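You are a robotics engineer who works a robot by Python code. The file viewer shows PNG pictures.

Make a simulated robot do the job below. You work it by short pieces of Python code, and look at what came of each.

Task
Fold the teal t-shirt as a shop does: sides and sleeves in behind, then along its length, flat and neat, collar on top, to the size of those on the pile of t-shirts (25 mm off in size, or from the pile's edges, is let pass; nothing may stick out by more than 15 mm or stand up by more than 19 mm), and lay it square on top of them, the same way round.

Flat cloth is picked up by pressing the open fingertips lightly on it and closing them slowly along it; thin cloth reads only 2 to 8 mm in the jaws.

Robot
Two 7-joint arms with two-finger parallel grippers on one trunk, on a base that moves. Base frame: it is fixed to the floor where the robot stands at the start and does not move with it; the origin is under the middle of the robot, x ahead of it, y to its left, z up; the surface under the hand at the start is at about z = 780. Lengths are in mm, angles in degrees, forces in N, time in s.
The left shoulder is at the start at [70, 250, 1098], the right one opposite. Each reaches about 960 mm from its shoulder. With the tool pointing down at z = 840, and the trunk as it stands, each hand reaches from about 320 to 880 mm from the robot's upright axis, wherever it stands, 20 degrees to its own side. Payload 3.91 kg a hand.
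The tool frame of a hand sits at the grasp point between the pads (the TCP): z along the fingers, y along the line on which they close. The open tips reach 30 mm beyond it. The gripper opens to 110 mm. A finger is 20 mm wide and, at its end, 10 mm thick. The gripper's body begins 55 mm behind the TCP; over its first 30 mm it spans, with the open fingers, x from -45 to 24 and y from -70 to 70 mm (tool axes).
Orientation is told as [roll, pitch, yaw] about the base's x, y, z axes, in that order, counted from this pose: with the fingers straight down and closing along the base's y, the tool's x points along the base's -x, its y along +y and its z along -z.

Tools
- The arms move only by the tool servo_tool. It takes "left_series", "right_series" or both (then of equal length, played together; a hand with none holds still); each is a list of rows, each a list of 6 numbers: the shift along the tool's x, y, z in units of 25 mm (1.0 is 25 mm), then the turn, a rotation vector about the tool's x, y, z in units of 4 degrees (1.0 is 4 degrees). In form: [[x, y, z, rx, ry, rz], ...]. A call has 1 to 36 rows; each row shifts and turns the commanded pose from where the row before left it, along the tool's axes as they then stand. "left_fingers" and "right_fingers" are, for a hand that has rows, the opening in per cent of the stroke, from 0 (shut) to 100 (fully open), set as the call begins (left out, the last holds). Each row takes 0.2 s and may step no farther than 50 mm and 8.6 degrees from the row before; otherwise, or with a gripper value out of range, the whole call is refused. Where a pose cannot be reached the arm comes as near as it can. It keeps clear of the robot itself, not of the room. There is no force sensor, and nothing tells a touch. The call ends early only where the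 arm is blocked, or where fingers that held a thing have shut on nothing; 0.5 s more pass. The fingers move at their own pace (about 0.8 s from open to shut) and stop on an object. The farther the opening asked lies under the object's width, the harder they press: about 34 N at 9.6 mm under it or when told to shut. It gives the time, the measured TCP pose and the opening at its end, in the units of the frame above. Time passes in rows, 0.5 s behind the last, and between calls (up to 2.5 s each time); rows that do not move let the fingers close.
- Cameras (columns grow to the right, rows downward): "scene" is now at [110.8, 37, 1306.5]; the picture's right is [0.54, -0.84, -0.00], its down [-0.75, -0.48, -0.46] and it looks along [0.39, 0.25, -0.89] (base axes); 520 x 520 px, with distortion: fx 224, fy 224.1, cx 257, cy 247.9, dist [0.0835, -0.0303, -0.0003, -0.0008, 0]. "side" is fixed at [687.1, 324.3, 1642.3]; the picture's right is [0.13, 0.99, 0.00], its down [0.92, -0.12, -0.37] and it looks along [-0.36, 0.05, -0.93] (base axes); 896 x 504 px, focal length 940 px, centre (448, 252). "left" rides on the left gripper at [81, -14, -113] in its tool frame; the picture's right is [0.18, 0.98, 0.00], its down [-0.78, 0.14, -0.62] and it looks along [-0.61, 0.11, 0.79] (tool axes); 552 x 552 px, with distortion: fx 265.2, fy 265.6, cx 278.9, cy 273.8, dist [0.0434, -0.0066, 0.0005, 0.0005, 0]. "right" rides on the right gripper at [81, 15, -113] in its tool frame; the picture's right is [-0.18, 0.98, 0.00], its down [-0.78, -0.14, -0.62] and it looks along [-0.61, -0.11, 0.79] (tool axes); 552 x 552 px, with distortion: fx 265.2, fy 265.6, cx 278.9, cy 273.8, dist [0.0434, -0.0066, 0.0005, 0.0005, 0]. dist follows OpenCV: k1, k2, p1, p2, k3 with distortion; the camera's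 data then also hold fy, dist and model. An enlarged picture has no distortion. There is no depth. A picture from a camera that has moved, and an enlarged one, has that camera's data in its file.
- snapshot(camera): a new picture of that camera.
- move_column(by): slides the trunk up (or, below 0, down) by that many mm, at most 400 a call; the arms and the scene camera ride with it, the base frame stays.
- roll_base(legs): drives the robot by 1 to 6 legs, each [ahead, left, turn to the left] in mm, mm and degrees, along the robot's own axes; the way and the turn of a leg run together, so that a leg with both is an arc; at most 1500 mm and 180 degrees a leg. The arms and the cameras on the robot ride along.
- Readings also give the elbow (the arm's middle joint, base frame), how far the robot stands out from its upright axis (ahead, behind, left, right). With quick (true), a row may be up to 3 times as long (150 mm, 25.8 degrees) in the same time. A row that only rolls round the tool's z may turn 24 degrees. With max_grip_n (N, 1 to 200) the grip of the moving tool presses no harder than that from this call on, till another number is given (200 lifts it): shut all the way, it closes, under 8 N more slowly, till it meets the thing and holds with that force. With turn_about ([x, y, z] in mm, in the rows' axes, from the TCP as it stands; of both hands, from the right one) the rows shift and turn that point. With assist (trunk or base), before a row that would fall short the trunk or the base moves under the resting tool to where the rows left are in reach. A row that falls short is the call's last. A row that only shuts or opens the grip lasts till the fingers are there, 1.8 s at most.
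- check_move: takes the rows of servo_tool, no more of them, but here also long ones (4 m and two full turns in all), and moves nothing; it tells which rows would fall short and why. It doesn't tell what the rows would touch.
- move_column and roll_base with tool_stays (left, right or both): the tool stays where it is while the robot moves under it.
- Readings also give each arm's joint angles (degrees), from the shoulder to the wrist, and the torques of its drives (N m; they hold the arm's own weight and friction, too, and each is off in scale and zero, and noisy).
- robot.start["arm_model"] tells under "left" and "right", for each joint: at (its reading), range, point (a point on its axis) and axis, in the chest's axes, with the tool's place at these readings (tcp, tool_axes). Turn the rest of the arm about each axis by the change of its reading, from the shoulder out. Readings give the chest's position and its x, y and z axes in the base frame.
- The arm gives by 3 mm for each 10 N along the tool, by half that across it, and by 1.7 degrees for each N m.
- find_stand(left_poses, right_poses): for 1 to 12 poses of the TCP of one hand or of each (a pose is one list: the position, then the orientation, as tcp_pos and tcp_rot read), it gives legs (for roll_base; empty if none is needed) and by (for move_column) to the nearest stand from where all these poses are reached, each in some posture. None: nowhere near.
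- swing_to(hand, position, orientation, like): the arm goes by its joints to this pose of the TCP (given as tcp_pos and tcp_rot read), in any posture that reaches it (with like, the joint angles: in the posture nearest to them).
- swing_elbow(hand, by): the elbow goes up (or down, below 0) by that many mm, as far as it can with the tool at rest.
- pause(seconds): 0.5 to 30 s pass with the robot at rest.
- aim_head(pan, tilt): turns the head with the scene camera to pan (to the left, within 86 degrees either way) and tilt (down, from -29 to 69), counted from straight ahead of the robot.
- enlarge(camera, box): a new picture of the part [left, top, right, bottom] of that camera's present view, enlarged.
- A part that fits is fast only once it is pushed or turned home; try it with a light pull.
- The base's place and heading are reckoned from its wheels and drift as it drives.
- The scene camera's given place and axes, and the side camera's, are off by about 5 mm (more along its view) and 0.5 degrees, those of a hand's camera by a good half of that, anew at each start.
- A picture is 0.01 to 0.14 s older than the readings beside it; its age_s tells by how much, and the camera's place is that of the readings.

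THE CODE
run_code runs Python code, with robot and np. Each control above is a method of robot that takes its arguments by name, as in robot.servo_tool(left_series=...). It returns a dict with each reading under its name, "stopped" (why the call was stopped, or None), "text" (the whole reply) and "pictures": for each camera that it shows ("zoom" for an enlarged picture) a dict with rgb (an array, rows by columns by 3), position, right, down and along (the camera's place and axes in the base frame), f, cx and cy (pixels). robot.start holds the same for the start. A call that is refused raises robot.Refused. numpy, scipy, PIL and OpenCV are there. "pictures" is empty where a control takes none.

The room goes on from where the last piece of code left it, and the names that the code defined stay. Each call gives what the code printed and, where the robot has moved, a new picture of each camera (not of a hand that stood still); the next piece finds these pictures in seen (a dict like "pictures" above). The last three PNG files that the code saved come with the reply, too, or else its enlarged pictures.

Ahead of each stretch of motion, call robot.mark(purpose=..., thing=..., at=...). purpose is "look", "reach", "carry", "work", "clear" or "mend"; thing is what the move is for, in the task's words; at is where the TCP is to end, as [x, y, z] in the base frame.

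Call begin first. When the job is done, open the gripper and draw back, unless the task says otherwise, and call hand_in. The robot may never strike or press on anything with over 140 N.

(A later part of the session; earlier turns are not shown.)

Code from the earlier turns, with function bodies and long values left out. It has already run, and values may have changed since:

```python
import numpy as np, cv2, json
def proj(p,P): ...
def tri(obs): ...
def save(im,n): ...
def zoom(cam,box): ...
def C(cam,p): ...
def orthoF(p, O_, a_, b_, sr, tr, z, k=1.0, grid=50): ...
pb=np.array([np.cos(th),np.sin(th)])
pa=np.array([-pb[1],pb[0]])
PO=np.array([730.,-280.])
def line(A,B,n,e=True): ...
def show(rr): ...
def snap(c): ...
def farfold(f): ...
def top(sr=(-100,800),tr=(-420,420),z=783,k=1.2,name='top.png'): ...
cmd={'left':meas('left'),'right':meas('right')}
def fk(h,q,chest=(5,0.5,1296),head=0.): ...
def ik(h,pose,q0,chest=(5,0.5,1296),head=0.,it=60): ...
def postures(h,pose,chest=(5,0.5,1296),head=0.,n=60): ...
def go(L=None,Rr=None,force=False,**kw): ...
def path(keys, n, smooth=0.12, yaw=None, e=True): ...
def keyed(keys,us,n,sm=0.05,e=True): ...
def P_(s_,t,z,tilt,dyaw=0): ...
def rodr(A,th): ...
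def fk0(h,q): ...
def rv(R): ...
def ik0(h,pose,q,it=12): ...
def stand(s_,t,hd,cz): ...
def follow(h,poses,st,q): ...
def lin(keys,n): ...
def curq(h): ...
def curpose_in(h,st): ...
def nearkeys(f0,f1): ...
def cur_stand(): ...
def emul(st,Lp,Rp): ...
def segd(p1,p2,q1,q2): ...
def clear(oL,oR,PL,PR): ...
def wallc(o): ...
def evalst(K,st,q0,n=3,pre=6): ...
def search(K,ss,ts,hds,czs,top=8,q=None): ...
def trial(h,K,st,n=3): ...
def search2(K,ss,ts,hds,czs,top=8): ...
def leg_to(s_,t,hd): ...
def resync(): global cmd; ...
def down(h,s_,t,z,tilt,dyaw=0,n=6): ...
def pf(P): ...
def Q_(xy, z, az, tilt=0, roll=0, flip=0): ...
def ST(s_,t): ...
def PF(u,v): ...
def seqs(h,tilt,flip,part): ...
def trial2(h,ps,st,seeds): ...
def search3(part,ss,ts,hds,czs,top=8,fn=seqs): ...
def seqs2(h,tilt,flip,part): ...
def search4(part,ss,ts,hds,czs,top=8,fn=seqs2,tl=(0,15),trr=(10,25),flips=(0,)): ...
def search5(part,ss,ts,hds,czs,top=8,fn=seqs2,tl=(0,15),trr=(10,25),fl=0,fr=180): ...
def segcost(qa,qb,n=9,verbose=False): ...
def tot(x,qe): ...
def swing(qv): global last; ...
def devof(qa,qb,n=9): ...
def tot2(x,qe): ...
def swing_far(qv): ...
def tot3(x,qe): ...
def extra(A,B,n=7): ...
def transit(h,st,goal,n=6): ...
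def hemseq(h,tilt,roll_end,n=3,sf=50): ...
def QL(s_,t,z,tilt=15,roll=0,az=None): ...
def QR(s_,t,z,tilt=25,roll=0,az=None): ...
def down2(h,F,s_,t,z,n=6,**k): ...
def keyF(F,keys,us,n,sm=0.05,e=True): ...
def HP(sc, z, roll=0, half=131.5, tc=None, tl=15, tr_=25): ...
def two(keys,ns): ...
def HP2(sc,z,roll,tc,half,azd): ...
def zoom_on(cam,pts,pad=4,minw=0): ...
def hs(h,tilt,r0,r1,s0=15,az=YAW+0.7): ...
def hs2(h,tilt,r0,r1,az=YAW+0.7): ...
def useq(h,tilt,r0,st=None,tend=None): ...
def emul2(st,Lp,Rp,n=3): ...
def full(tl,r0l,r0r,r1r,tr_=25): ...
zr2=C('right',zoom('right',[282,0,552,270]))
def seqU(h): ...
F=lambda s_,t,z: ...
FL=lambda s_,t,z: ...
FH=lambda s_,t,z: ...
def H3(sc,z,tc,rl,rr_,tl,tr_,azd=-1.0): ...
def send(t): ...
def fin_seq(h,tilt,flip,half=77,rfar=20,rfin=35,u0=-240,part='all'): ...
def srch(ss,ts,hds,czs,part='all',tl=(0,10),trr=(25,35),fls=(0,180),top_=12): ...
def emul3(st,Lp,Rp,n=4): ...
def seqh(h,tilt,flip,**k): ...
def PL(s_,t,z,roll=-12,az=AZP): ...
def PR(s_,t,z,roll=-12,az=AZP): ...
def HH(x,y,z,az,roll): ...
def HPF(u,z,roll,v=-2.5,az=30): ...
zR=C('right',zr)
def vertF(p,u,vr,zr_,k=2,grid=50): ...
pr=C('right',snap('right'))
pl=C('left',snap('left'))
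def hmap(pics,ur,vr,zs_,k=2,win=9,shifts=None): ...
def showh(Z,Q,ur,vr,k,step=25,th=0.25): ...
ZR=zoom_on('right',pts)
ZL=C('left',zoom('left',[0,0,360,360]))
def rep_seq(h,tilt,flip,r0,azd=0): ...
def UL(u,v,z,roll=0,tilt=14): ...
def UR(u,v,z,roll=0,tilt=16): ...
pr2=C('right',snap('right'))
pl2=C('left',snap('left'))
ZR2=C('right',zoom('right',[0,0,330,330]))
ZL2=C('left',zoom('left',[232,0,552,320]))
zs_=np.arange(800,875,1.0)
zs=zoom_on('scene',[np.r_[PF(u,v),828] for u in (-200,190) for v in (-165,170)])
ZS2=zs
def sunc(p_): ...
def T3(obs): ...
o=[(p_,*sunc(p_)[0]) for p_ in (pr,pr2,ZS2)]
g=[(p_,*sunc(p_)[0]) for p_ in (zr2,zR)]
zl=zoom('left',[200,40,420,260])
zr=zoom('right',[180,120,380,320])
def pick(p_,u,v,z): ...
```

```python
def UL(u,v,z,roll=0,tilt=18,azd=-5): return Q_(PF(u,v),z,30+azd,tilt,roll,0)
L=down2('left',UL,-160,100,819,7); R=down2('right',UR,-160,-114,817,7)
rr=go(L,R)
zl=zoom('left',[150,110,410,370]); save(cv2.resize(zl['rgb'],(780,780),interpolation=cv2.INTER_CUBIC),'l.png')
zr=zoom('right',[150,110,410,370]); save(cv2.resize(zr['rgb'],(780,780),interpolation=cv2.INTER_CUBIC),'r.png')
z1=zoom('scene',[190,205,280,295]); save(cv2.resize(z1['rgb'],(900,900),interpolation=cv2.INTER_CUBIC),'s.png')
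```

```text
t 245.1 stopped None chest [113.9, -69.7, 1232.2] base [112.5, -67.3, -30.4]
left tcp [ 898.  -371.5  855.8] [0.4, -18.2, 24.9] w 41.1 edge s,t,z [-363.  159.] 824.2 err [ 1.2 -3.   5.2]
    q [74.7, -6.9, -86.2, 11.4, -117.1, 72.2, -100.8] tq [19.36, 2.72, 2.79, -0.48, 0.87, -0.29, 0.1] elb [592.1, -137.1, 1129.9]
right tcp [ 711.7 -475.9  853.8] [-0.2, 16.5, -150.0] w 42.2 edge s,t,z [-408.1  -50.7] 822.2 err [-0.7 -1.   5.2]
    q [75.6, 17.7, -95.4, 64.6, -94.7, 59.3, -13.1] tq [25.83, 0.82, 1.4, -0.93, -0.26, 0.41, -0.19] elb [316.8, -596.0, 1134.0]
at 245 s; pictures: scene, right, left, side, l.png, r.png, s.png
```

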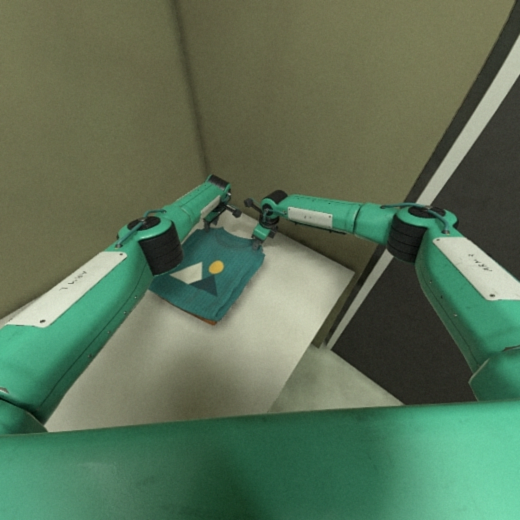

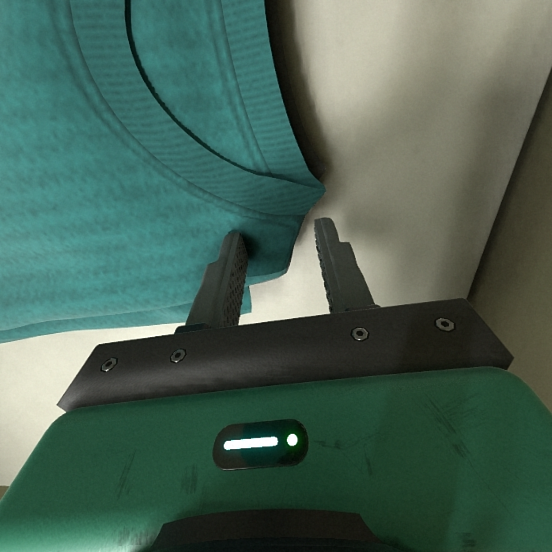

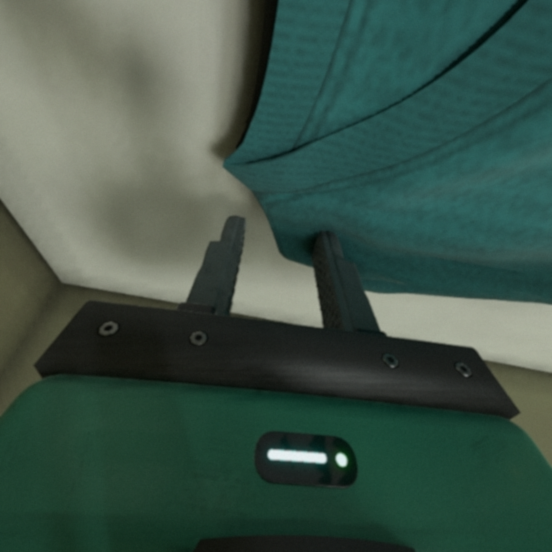

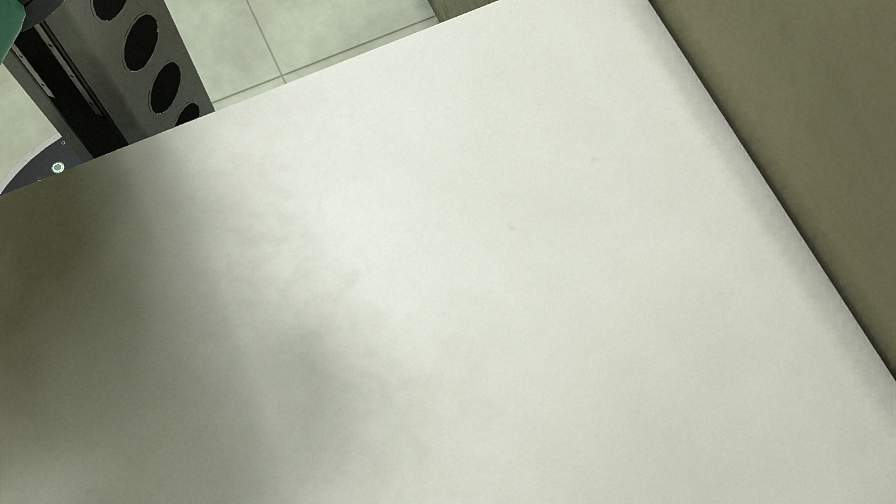

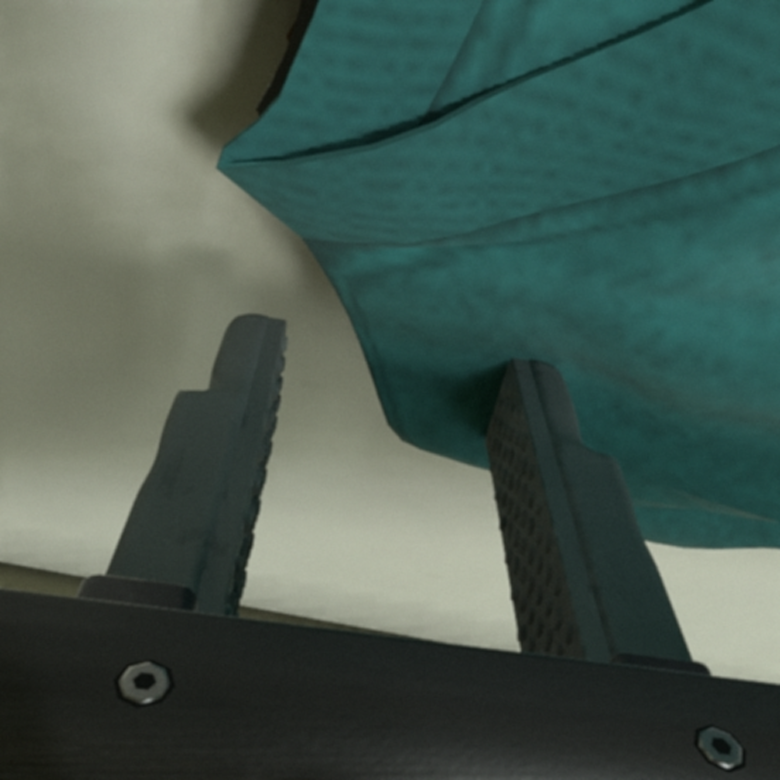

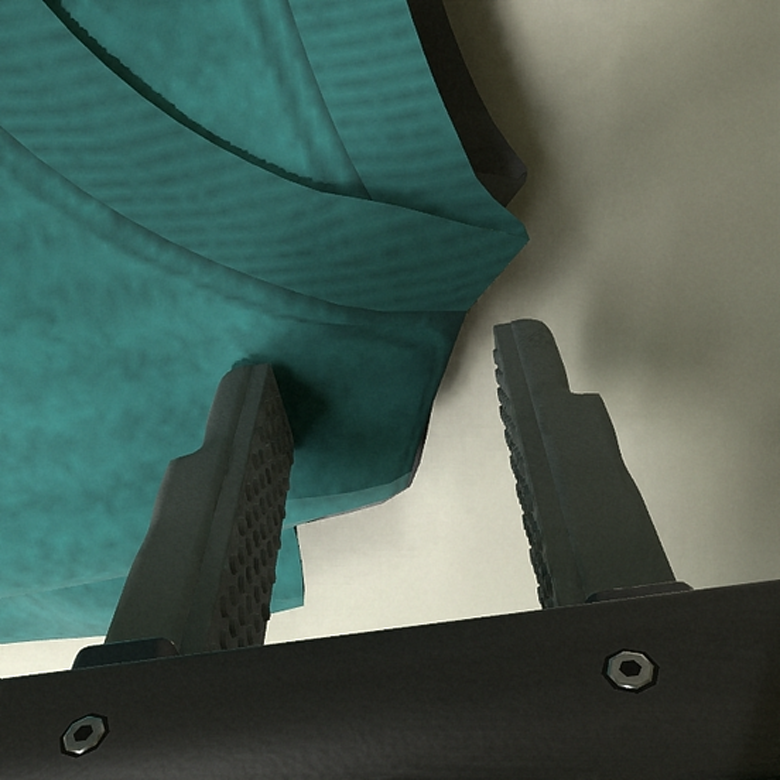

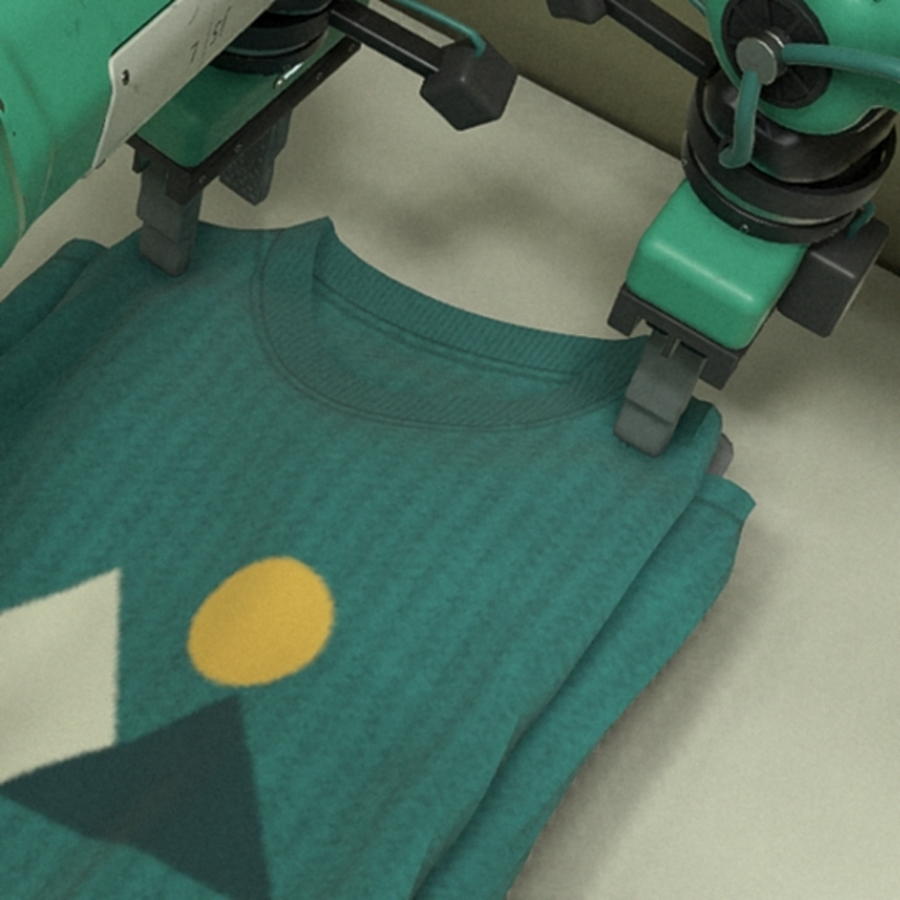

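```python
AL=UL(-159,101,820.5,-4,18,-10); AR=UR(-160,-114,818,-6)
BL=UL(-142,101,822,-4,18,-10); BR=UR(-142,-114,820,-6)
print(go([AL,BL],[AR,BR],check=True))
rr=go([AL,AL],[AR,AR],quiet=True)
rr=go(line(AL,BL,4,False)+[BL]*3,line(AR,BR,4,False)+[BR]*3,lf=0,rf=0,max_grip_n=20,quiet=True); print(rr['left_grip_width'],rr['right_grip_width'])
CL=UL(-124,101,862,4,18,-6); CR=UR(-124,-114,860,4)
robot.mark(purpose='mend',thing='teal t-shirt: turn the collar end back',at=[float(v) for v in CL[0]])
rr=go(line(BL,CL,5),line(BR,CR,5),max_grip_n=200)
zl=zoom('left',[130,60,430,360]); save(cv2.resize(zl['rgb'],(800,800),interpolation=cv2.INTER_CUBIC),'l.png')
zr=zoom('right',[130,60,430,360]); save(cv2.resize(zr['rgb'],(800,800),interpolation=cv2.INTER_CUBIC),'r.png')
z1=zoom('scene',[180,200,285,305]); save(cv2.resize(z1['rgb'],(900,900),interpolation=cv2.INTER_CUBIC),'s.png')
```

```text
left hand would fall short: row 1 (row 1: the arm is stretched; short by 2.0 mm and 5.0 degrees; another posture of the arm reaches the last pose; with assist the robot looks for a place from which the rows are in reach)
Traceback (most recent call last):
  File "code157", line 4, in <module>
    rr=go([AL,AL],[AR,AR],quiet=True)
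  File "code23", line 7, in go
    if 'every row is in reach' not in t: raise RuntimeError(t)
                                         ^^^^^^^^^^^^^^^^^^^^^
RuntimeError: left hand would fall short: row 1 (row 1: the arm is stretched; short by 2.0 mm and 5.0 degrees; the last pose is in reach with the trunk moved by -50.0 mm; with assist the robot looks for a place from which the rows are in reach)
at 245 s; pictures: scene, side
```

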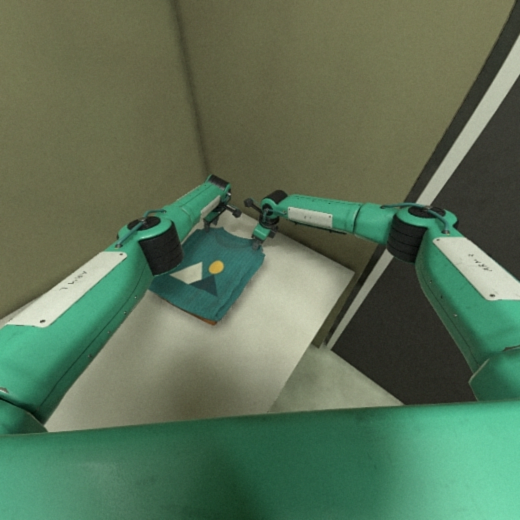

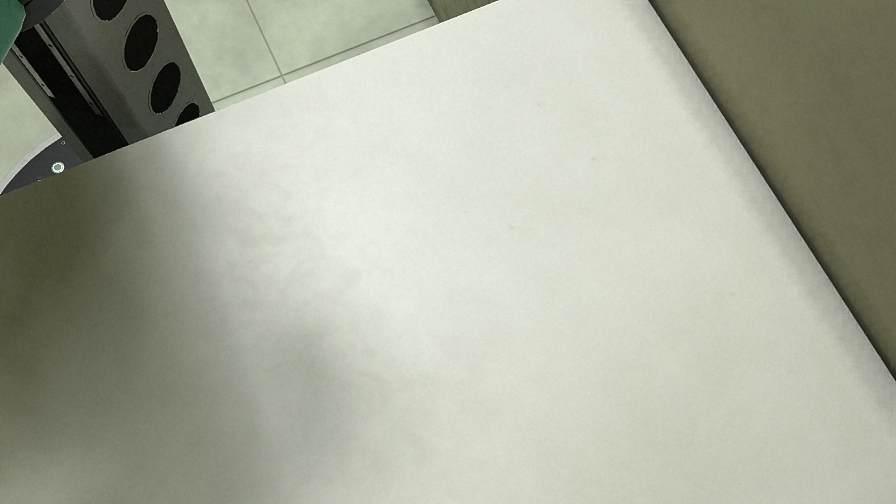

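```python
AL=UL(-159,101,821.5); AR=UR(-160,-114,818,-6)
BL=UL(-142,101,821.5); BR=UR(-142,-114,820,-6)
rr=go([AL],[AR],quiet=True)
rr=go(line(AL,BL,4,False)+[BL]*3,line(AR,BR,4,False)+[BR]*3,lf=0,rf=0,max_grip_n=20,quiet=True); print(rr['left_grip_width'],rr['right_grip_width'])
CL=UL(-124,101,862,4,18,-4); CR=UR(-124,-114,860,4)
robot.mark(purpose='mend',thing='teal t-shirt: turn the collar end back',at=[float(v) for v in CL[0]])
rr=go(line(BL,CL,5),line(BR,CR,5),max_grip_n=200)
zl=zoom('left',[130,60,430,360]); save(cv2.resize(zl['rgb'],(800,800),interpolation=cv2.INTER_CUBIC),'l.png')
zr=zoom('right',[130,60,430,360]); save(cv2.resize(zr['rgb'],(800,800),interpolation=cv2.INTER_CUBIC),'r.png')
z1=zoom('scene',[180,200,285,305]); save(cv2.resize(z1['rgb'],(900,900),interpolation=cv2.INTER_CUBIC),'s.png')
```

```text
0.0 3.1
t 249.7 stopped None chest [116.8, -70.2, 1231.9] base [112.5, -67.3, -30.4]
left tcp [ 878.6 -334.6  893.2] [-4.1, -18.1, 27.3] w 0.0 edge s,t,z [-324.3  151.7] 861.7 err [-0.1  0.2 -0.3]
    q [76.0, 13.7, -87.3, 51.9, -119.3, 79.3, -81.2] tq [27.23, 3.09, 6.94, 0.04, -0.37, -0.23, -0.06] elb [666.0, -14.1, 1138.2]
right tcp [ 693.3 -442.4  891.3] [4.2, 16.0, -148.7] w 2.7 edge s,t,z [-373.   -58.1] 859.8 err [-0.  -0.6 -0.2]
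    q [79.8, 20.0, -97.6, 77.5, -101.4, 60.9, -0.6] tq [31.93, 0.65, 4.74, -0.31, -0.12, -0.05, -0.11] elb [311.0, -610.0, 1161.8]
at 250 s; pictures: scene, right, left, side, l.png, r.png, s.png
```

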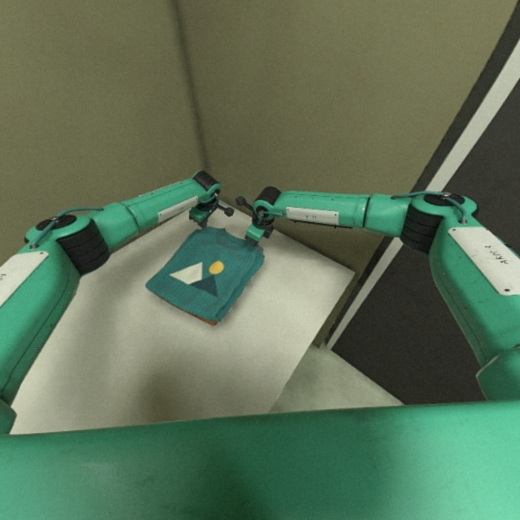

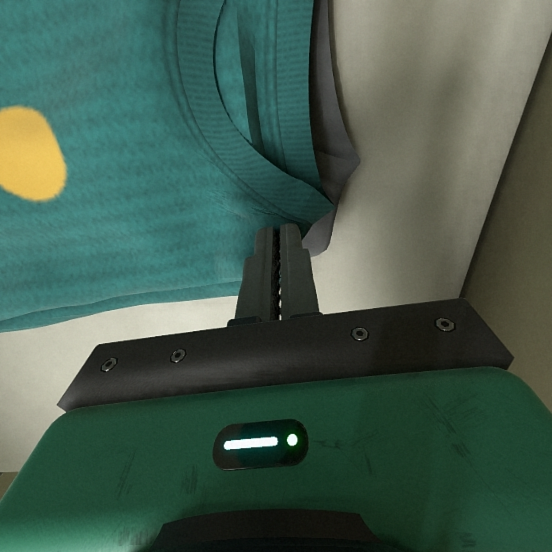

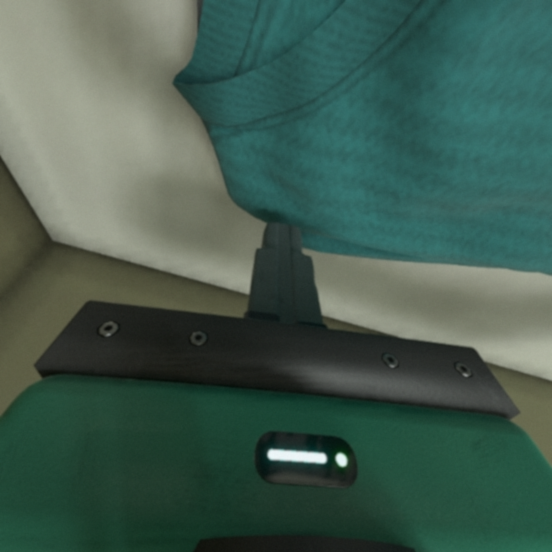

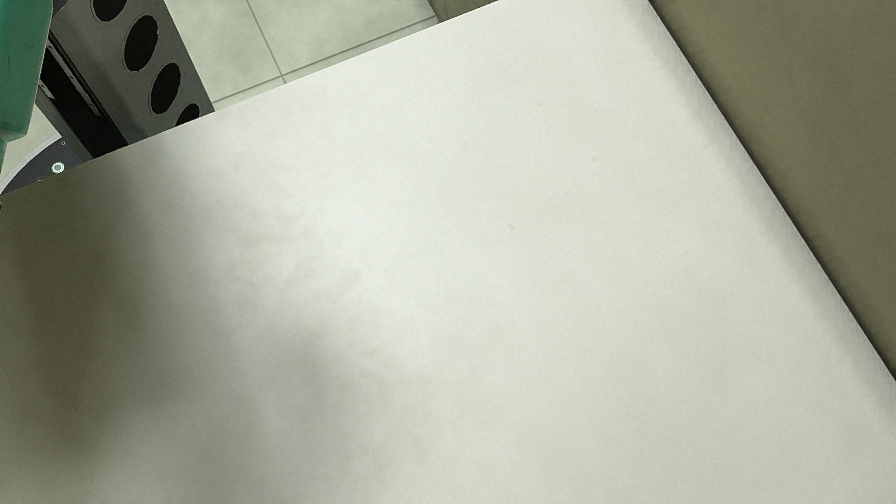

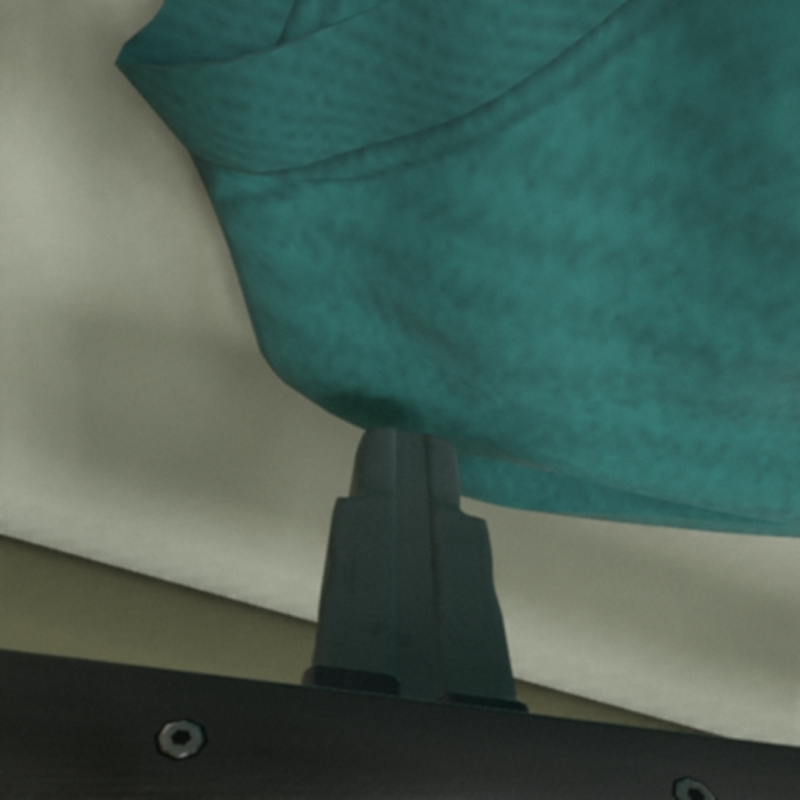

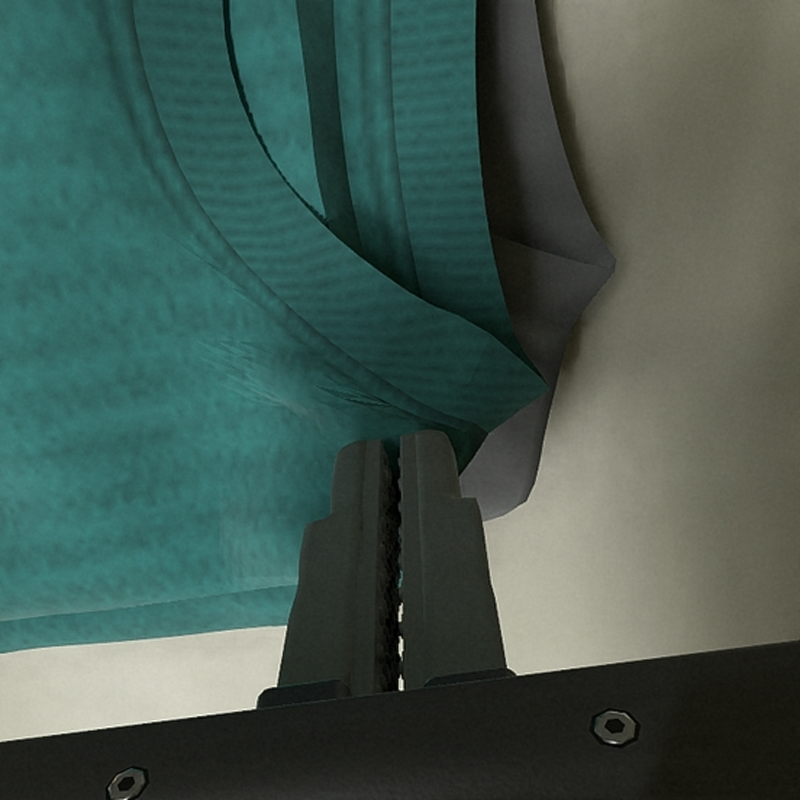

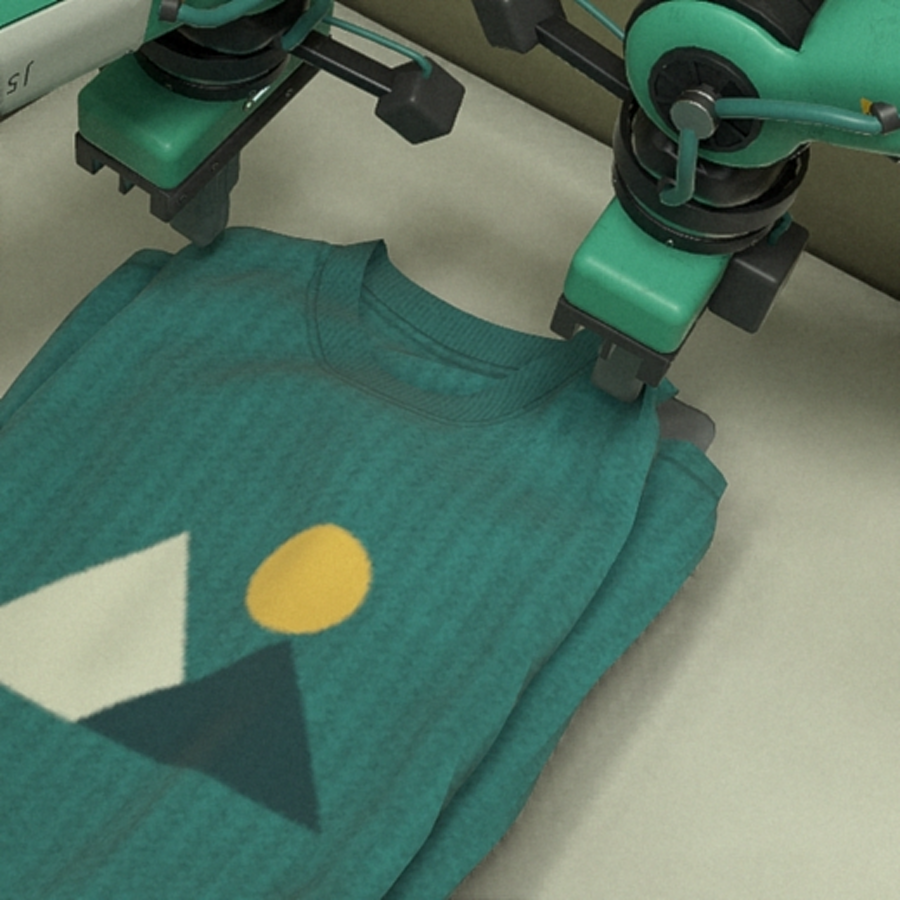

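```python
robot.mark(purpose='mend',thing='teal t-shirt: take the far shoulder again',at=[float(v) for v in UL(-150,101,820)[0]])
last=robot.move_column(by=-70,tool_stays='both'); show(last); resync()
pl3=C('left',snap('left'))
save(orthoF(pl3,PO,pa,pb,(-220,-20),(20,190),826,4,50),'l.png')
for roll,azd in ((-8,-5),(-10,-10),(-6,0)):
    print(roll,azd,go(line(cmd['left'],UL(-153,101,818,roll,18,azd),4,False),None,check=True)[:120])
```

```text
t 251.5 stopped None chest [116.3, -69.9, 1161.7] base [112.5, -67.3, -30.4]
left tcp [ 878.4 -334.1  893.6] [-4.1, -18.1, 27.3] w 0.0 edge s,t,z [-323.8  151.6] 862.1 err [-0.3  0.7  0.1]
    q [80.7, 15.6, -85.2, 56.3, -117.4, 85.4, -81.2] tq [26.68, 2.07, 6.88, -0.39, -0.46, -0.39, -0.09] elb [675.0, -4.0, 1101.0]
right tcp [ 693.4 -442.   891.6] [4.2, 16.0, -148.7] w 2.7 edge s,t,z [-372.6  -57.9] 860.1 err [ 0.1 -0.2  0.1]
    q [85.9, 21.3, -96.4, 80.9, -97.0, 65.4, 0.3] tq [31.65, 0.54, 4.9, -1.28, -0.16, -0.16, -0.17] elb [308.9, -618.0, 1132.0]
-8 -5 left hand would fall short: row 4 (row 4: the arm is stretched; short by 4.0 mm and 1.0 degrees; the last pose is in rea
-10 -10 left hand would fall short: row 4 (row 4: the arm is stretched; short by 5.0 mm and 1.0 degrees; the last pose is in rea
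-6 0 every row is in reach
at 252 s; pictures: scene, side, l.png
```

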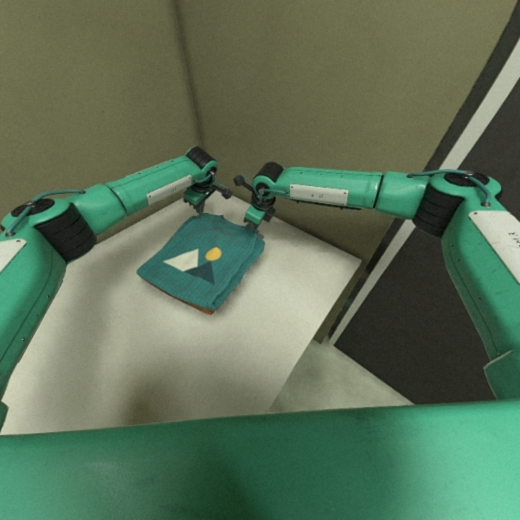

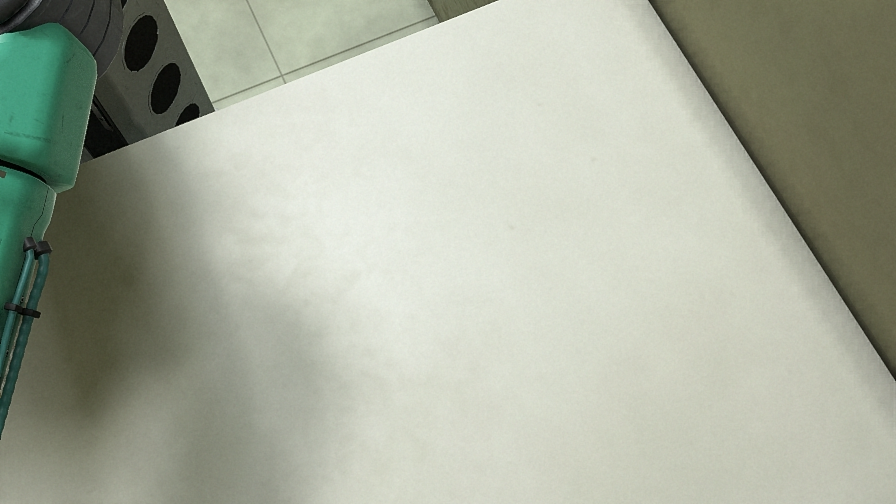

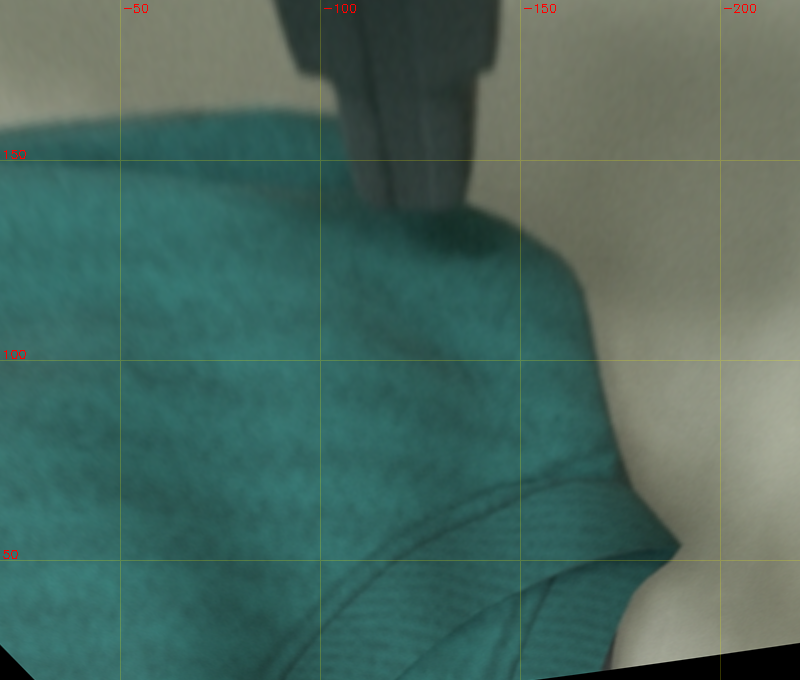

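```python
for tilt in (18,26,34):
    row=[]
    for azd in (5,0,-10):
        for roll in (-8,-12):
            t=go(line(cmd['left'],UL(-156,94,818,roll,tilt,azd),5,False),None,check=True)
            row.append((azd,roll,'ok' if 'every row' in t else t[t.find('short by'):][8:14]))
    print(tilt,row)
```

```text
18 [(5, -8, ' 12.0 '), (5, -12, ' 7.0 m'), (0, -8, ' 9.0 m'), (0, -12, ' 5.0 m'), (-10, -8, 'ok'), (-10, -12, ' 11.0 ')]
26 [(5, -8, ' 9.0 m'), (5, -12, ' 4.0 m'), (0, -8, ' 5.0 m'), (0, -12, ' 13.0 '), (-10, -8, 'ok'), (-10, -12, ' 3.0 m')]
34 [(5, -8, ' 13.0 '), (5, -12, ' 5.0 m'), (0, -8, ' 11.0 '), (0, -12, ' 13.0 '), (-10, -8, ' 9.0 m'), (-10, -12, ' 13.0 ')]
at 252 s; pictures: scene, side
```

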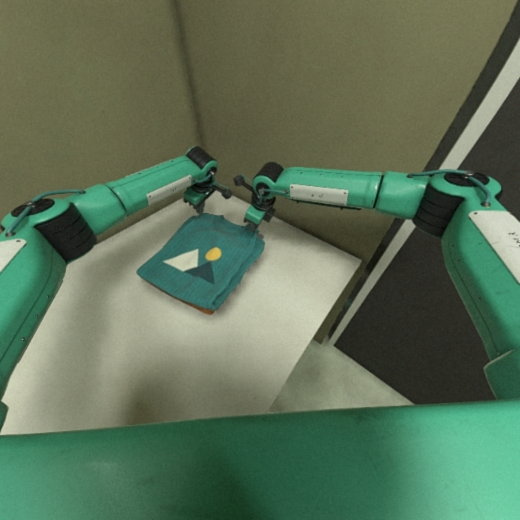

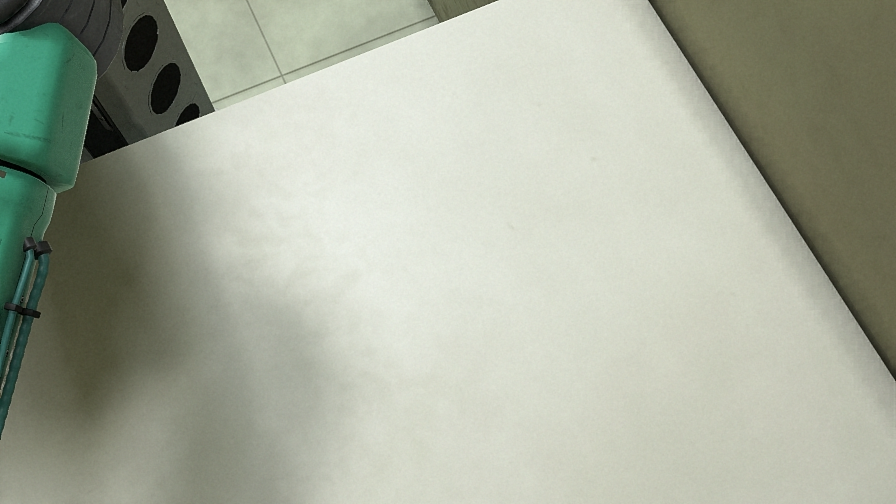

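```python
F=lambda u,v,z: UL(u,v,z,-8,18,-10)
L=line(cmd['left'],F(-158,94,850),4)+line(F(-158,94,850),F(-158,94,828),2,False)+line(F(-158,94,828),F(-158,94,817.5),2,False)
rr=go(L,None,lf=34)
zl=zoom('left',[150,110,410,370]); save(cv2.resize(zl['rgb'],(780,780),interpolation=cv2.INTER_CUBIC),'l.png')
```

```text
t 253.6 stopped None chest [115.0, -70.6, 1161.8] base [112.5, -67.3, -30.4]
left tcp [ 892.3 -377.   851.7] [8.3, -17.9, 17.2] w 37.1 edge s,t,z [-362.4  151.7] 820.4 err [ 0.2 -3.1  2.9]
    q [80.2, -12.4, -92.3, 3.0, -110.3, 80.2, -112.2] tq [22.91, 3.66, 1.74, -1.53, -0.08, -0.15, -0.08] elb [573.1, -168.9, 1096.1]
right tcp [ 692.2 -442.8  891.5] [4.2, 16.0, -148.7] w 2.7 edge s,t,z [-373.   -59.3] 860.0 err [-1.2 -0.8 -0.1]
    q [85.8, 21.3, -96.4, 80.8, -97.0, 65.4, 0.2] tq [31.88, 0.65, 5.07, -1.32, -0.07, -0.09, -0.15] elb [309.1, -619.1, 1131.9]
at 254 s; pictures: scene, left, side, l.png
```

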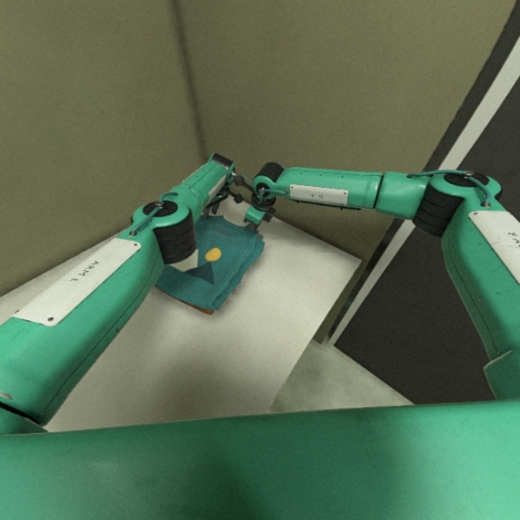

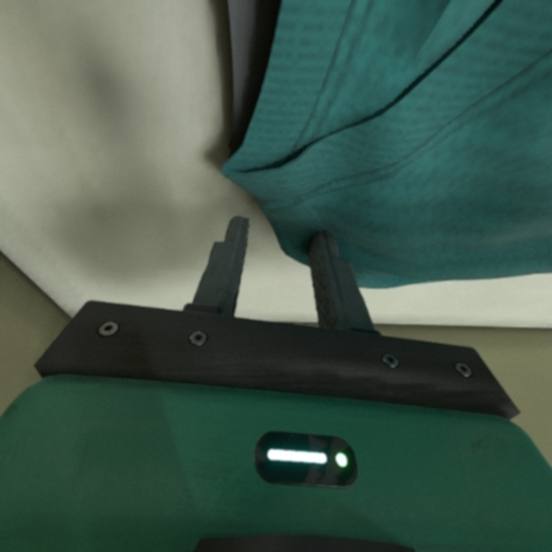

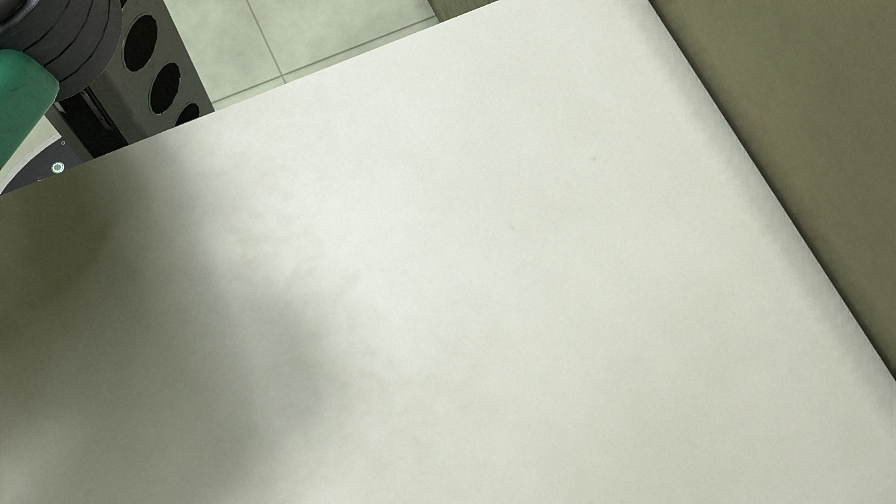

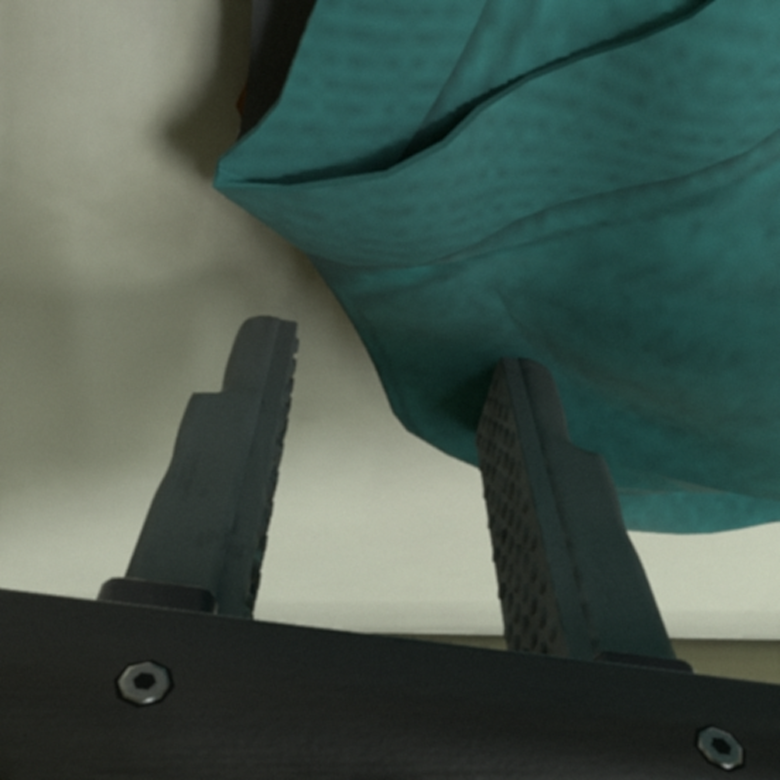

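```python
B=F(-147,94,818)
rr=go(line(cmd['left'],B,3,False)+[B]*4,None,lf=0,max_grip_n=20,quiet=True); print(rr['left_grip_width'])
if rr['left_grip_width']>1:
    CL=UL(-124,97,862,4,18,-4)
    rr=go(line(B,CL,5),None,max_grip_n=200)
zl=zoom('left',[130,60,430,360]); save(cv2.resize(zl['rgb'],(800,800),interpolation=cv2.INTER_CUBIC),'l.png')
z1=zoom('scene',[165,185,285,305]); save(cv2.resize(z1['rgb'],(900,900),interpolation=cv2.INTER_CUBIC),'s.png')
```

```text
2.0
t 257.2 stopped None chest [116.5, -70.1, 1160.5] base [112.5, -67.3, -30.4]
left tcp [ 875.  -337.2  893.7] [-4.0, -18.0, 27.3] w 2.0 edge s,t,z [-325.7  147.4] 862.1 err [-0.3 -0.4  0.2]
    q [81.5, 15.4, -86.8, 56.6, -116.0, 85.0, -80.5] tq [26.96, 2.46, 7.22, -0.38, -0.3, -0.14, -0.09] elb [675.8, -6.1, 1104.0]
right tcp [ 693.1 -442.1  891.3] [4.2, 16.0, -148.7] w 2.7 edge s,t,z [-372.6  -58.2] 859.8 err [-0.3 -0.1 -0.3]
    q [85.9, 21.3, -96.4, 80.9, -97.0, 65.5, 0.3] tq [31.97, 0.56, 5.04, -1.39, -0.14, -0.02, -0.14] elb [309.1, -619.1, 1131.9]
at 258 s; pictures: scene, left, side, l.png, s.png
```

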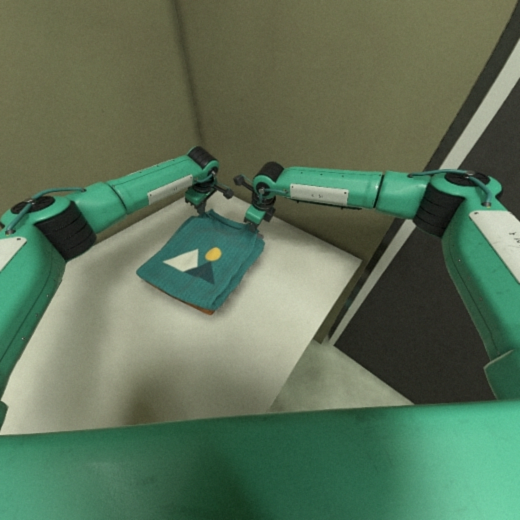

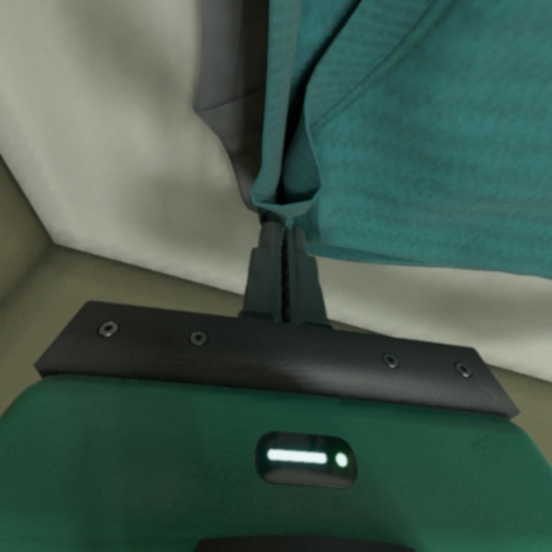

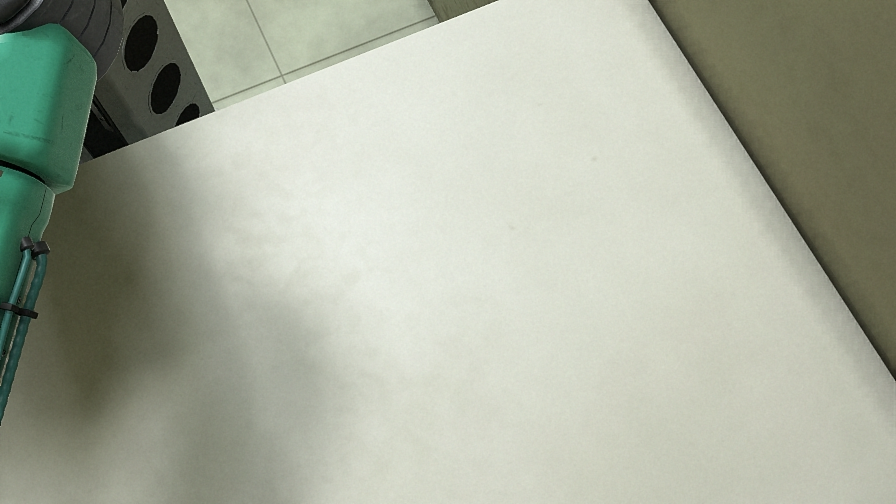

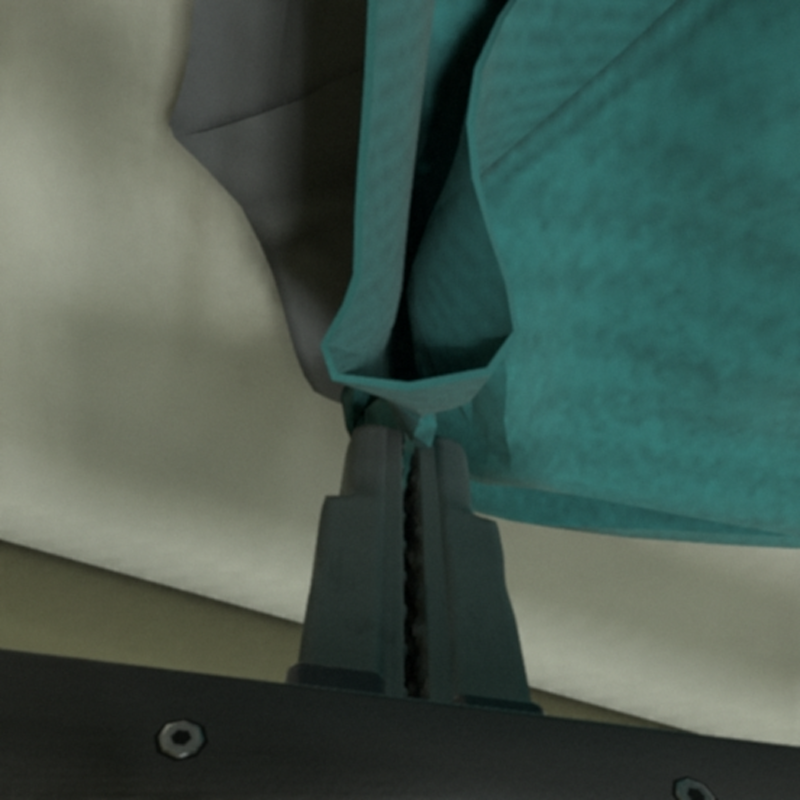

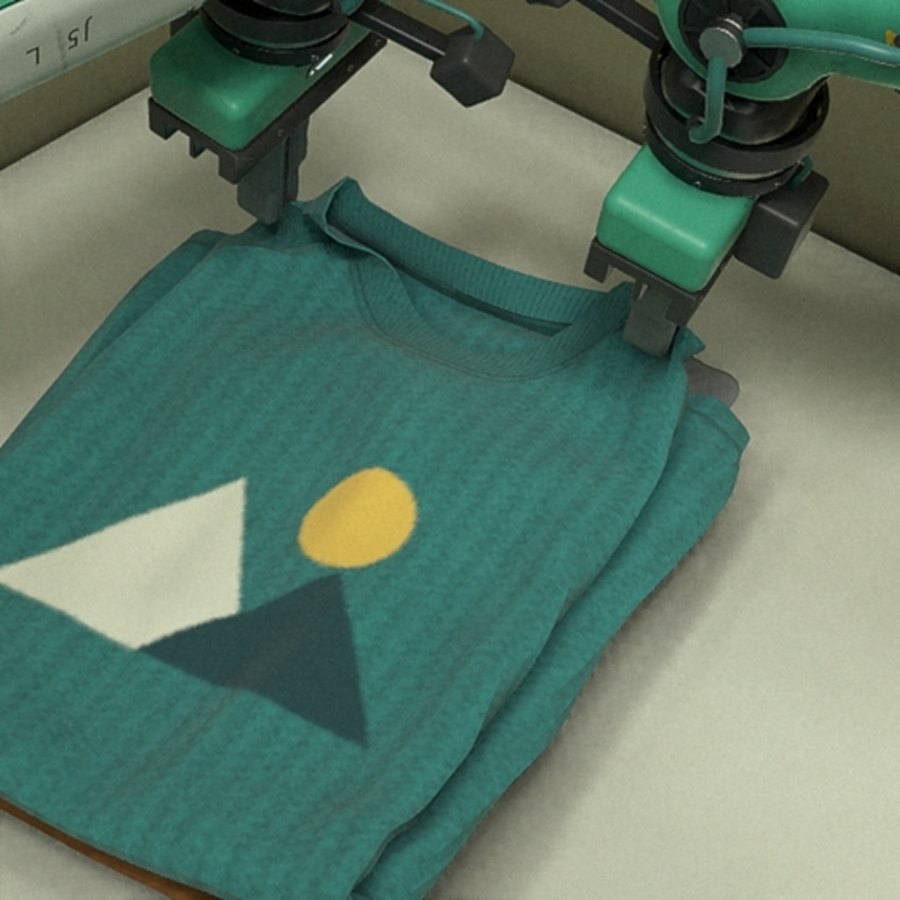

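```python
ps=snap('side'); pc=snap('scene'); pl=snap('left'); pr=snap('right')
z1=zoom_on('side',[np.r_[PF(u,v),830] for u in (-230,230) for v in (-200,200)])
z2=zoom_on('scene',[np.r_[PF(u,v),830] for u in (-230,230) for v in (-200,200)])
save(np.hstack([cv2.resize(z1['rgb'],(800,int(800*z1['rgb'].shape[0]/z1['rgb'].shape[1])))]),'a.png')
save(z2['rgb'],'b.png')
save(np.hstack([pl['rgb'],pr['rgb']]),'c.png')
print(z1['rgb'].shape,z2['rgb'].shape)
```

```text
(504, 896, 3) (520, 520, 3)
at 258 s; pictures: a.png, b.png, c.png
```

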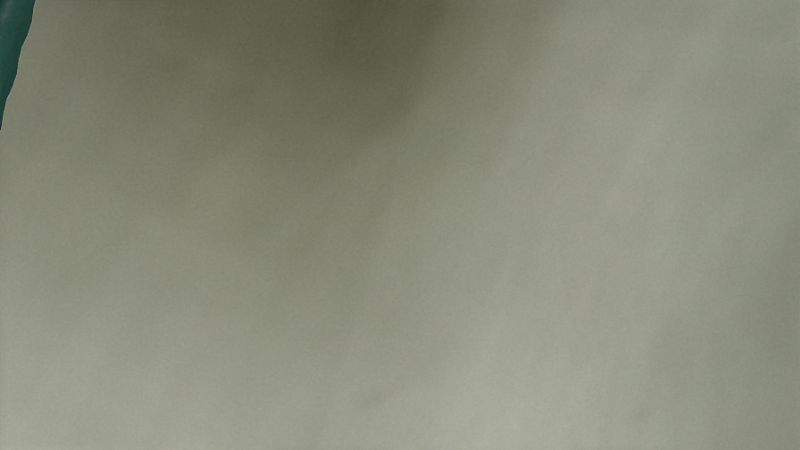

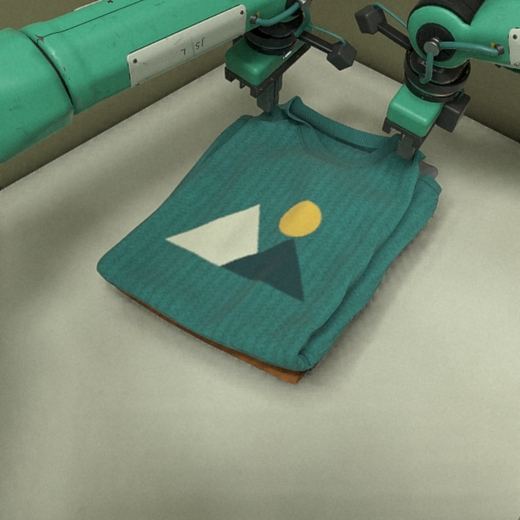

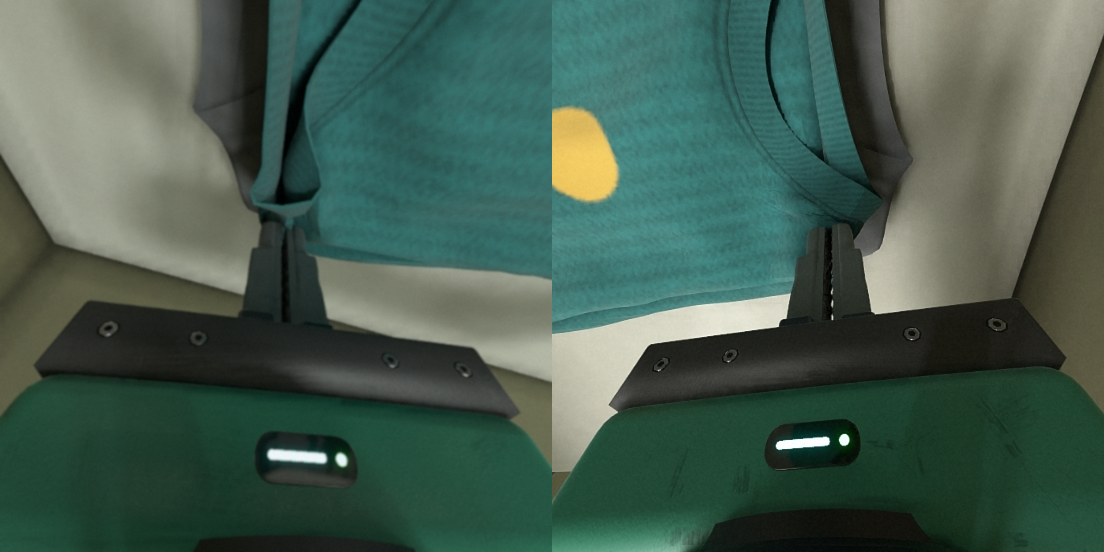

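```python
keys=[(-124,862,4),(-78,900,10),(0,916,18),(110,902,24),(186,872,26)]
us=[0,0.2,0.43,0.76,1]
FL=lambda u,z,r,v: UL(u,v,z,r,18,-4)
FR=lambda u,z,r,v: UR(u,v,z-2,r)
Lp=keyF(FL,[k+(v,) for k,v in zip(keys,[97,100,102,103,103])],us,18)
Rp=keyF(FR,[k+(-114,) for k in keys],us,18)
print(go(Lp,Rp,check=True))
```

```text
every row is in reach
at 258 s; pictures: scene, side
```

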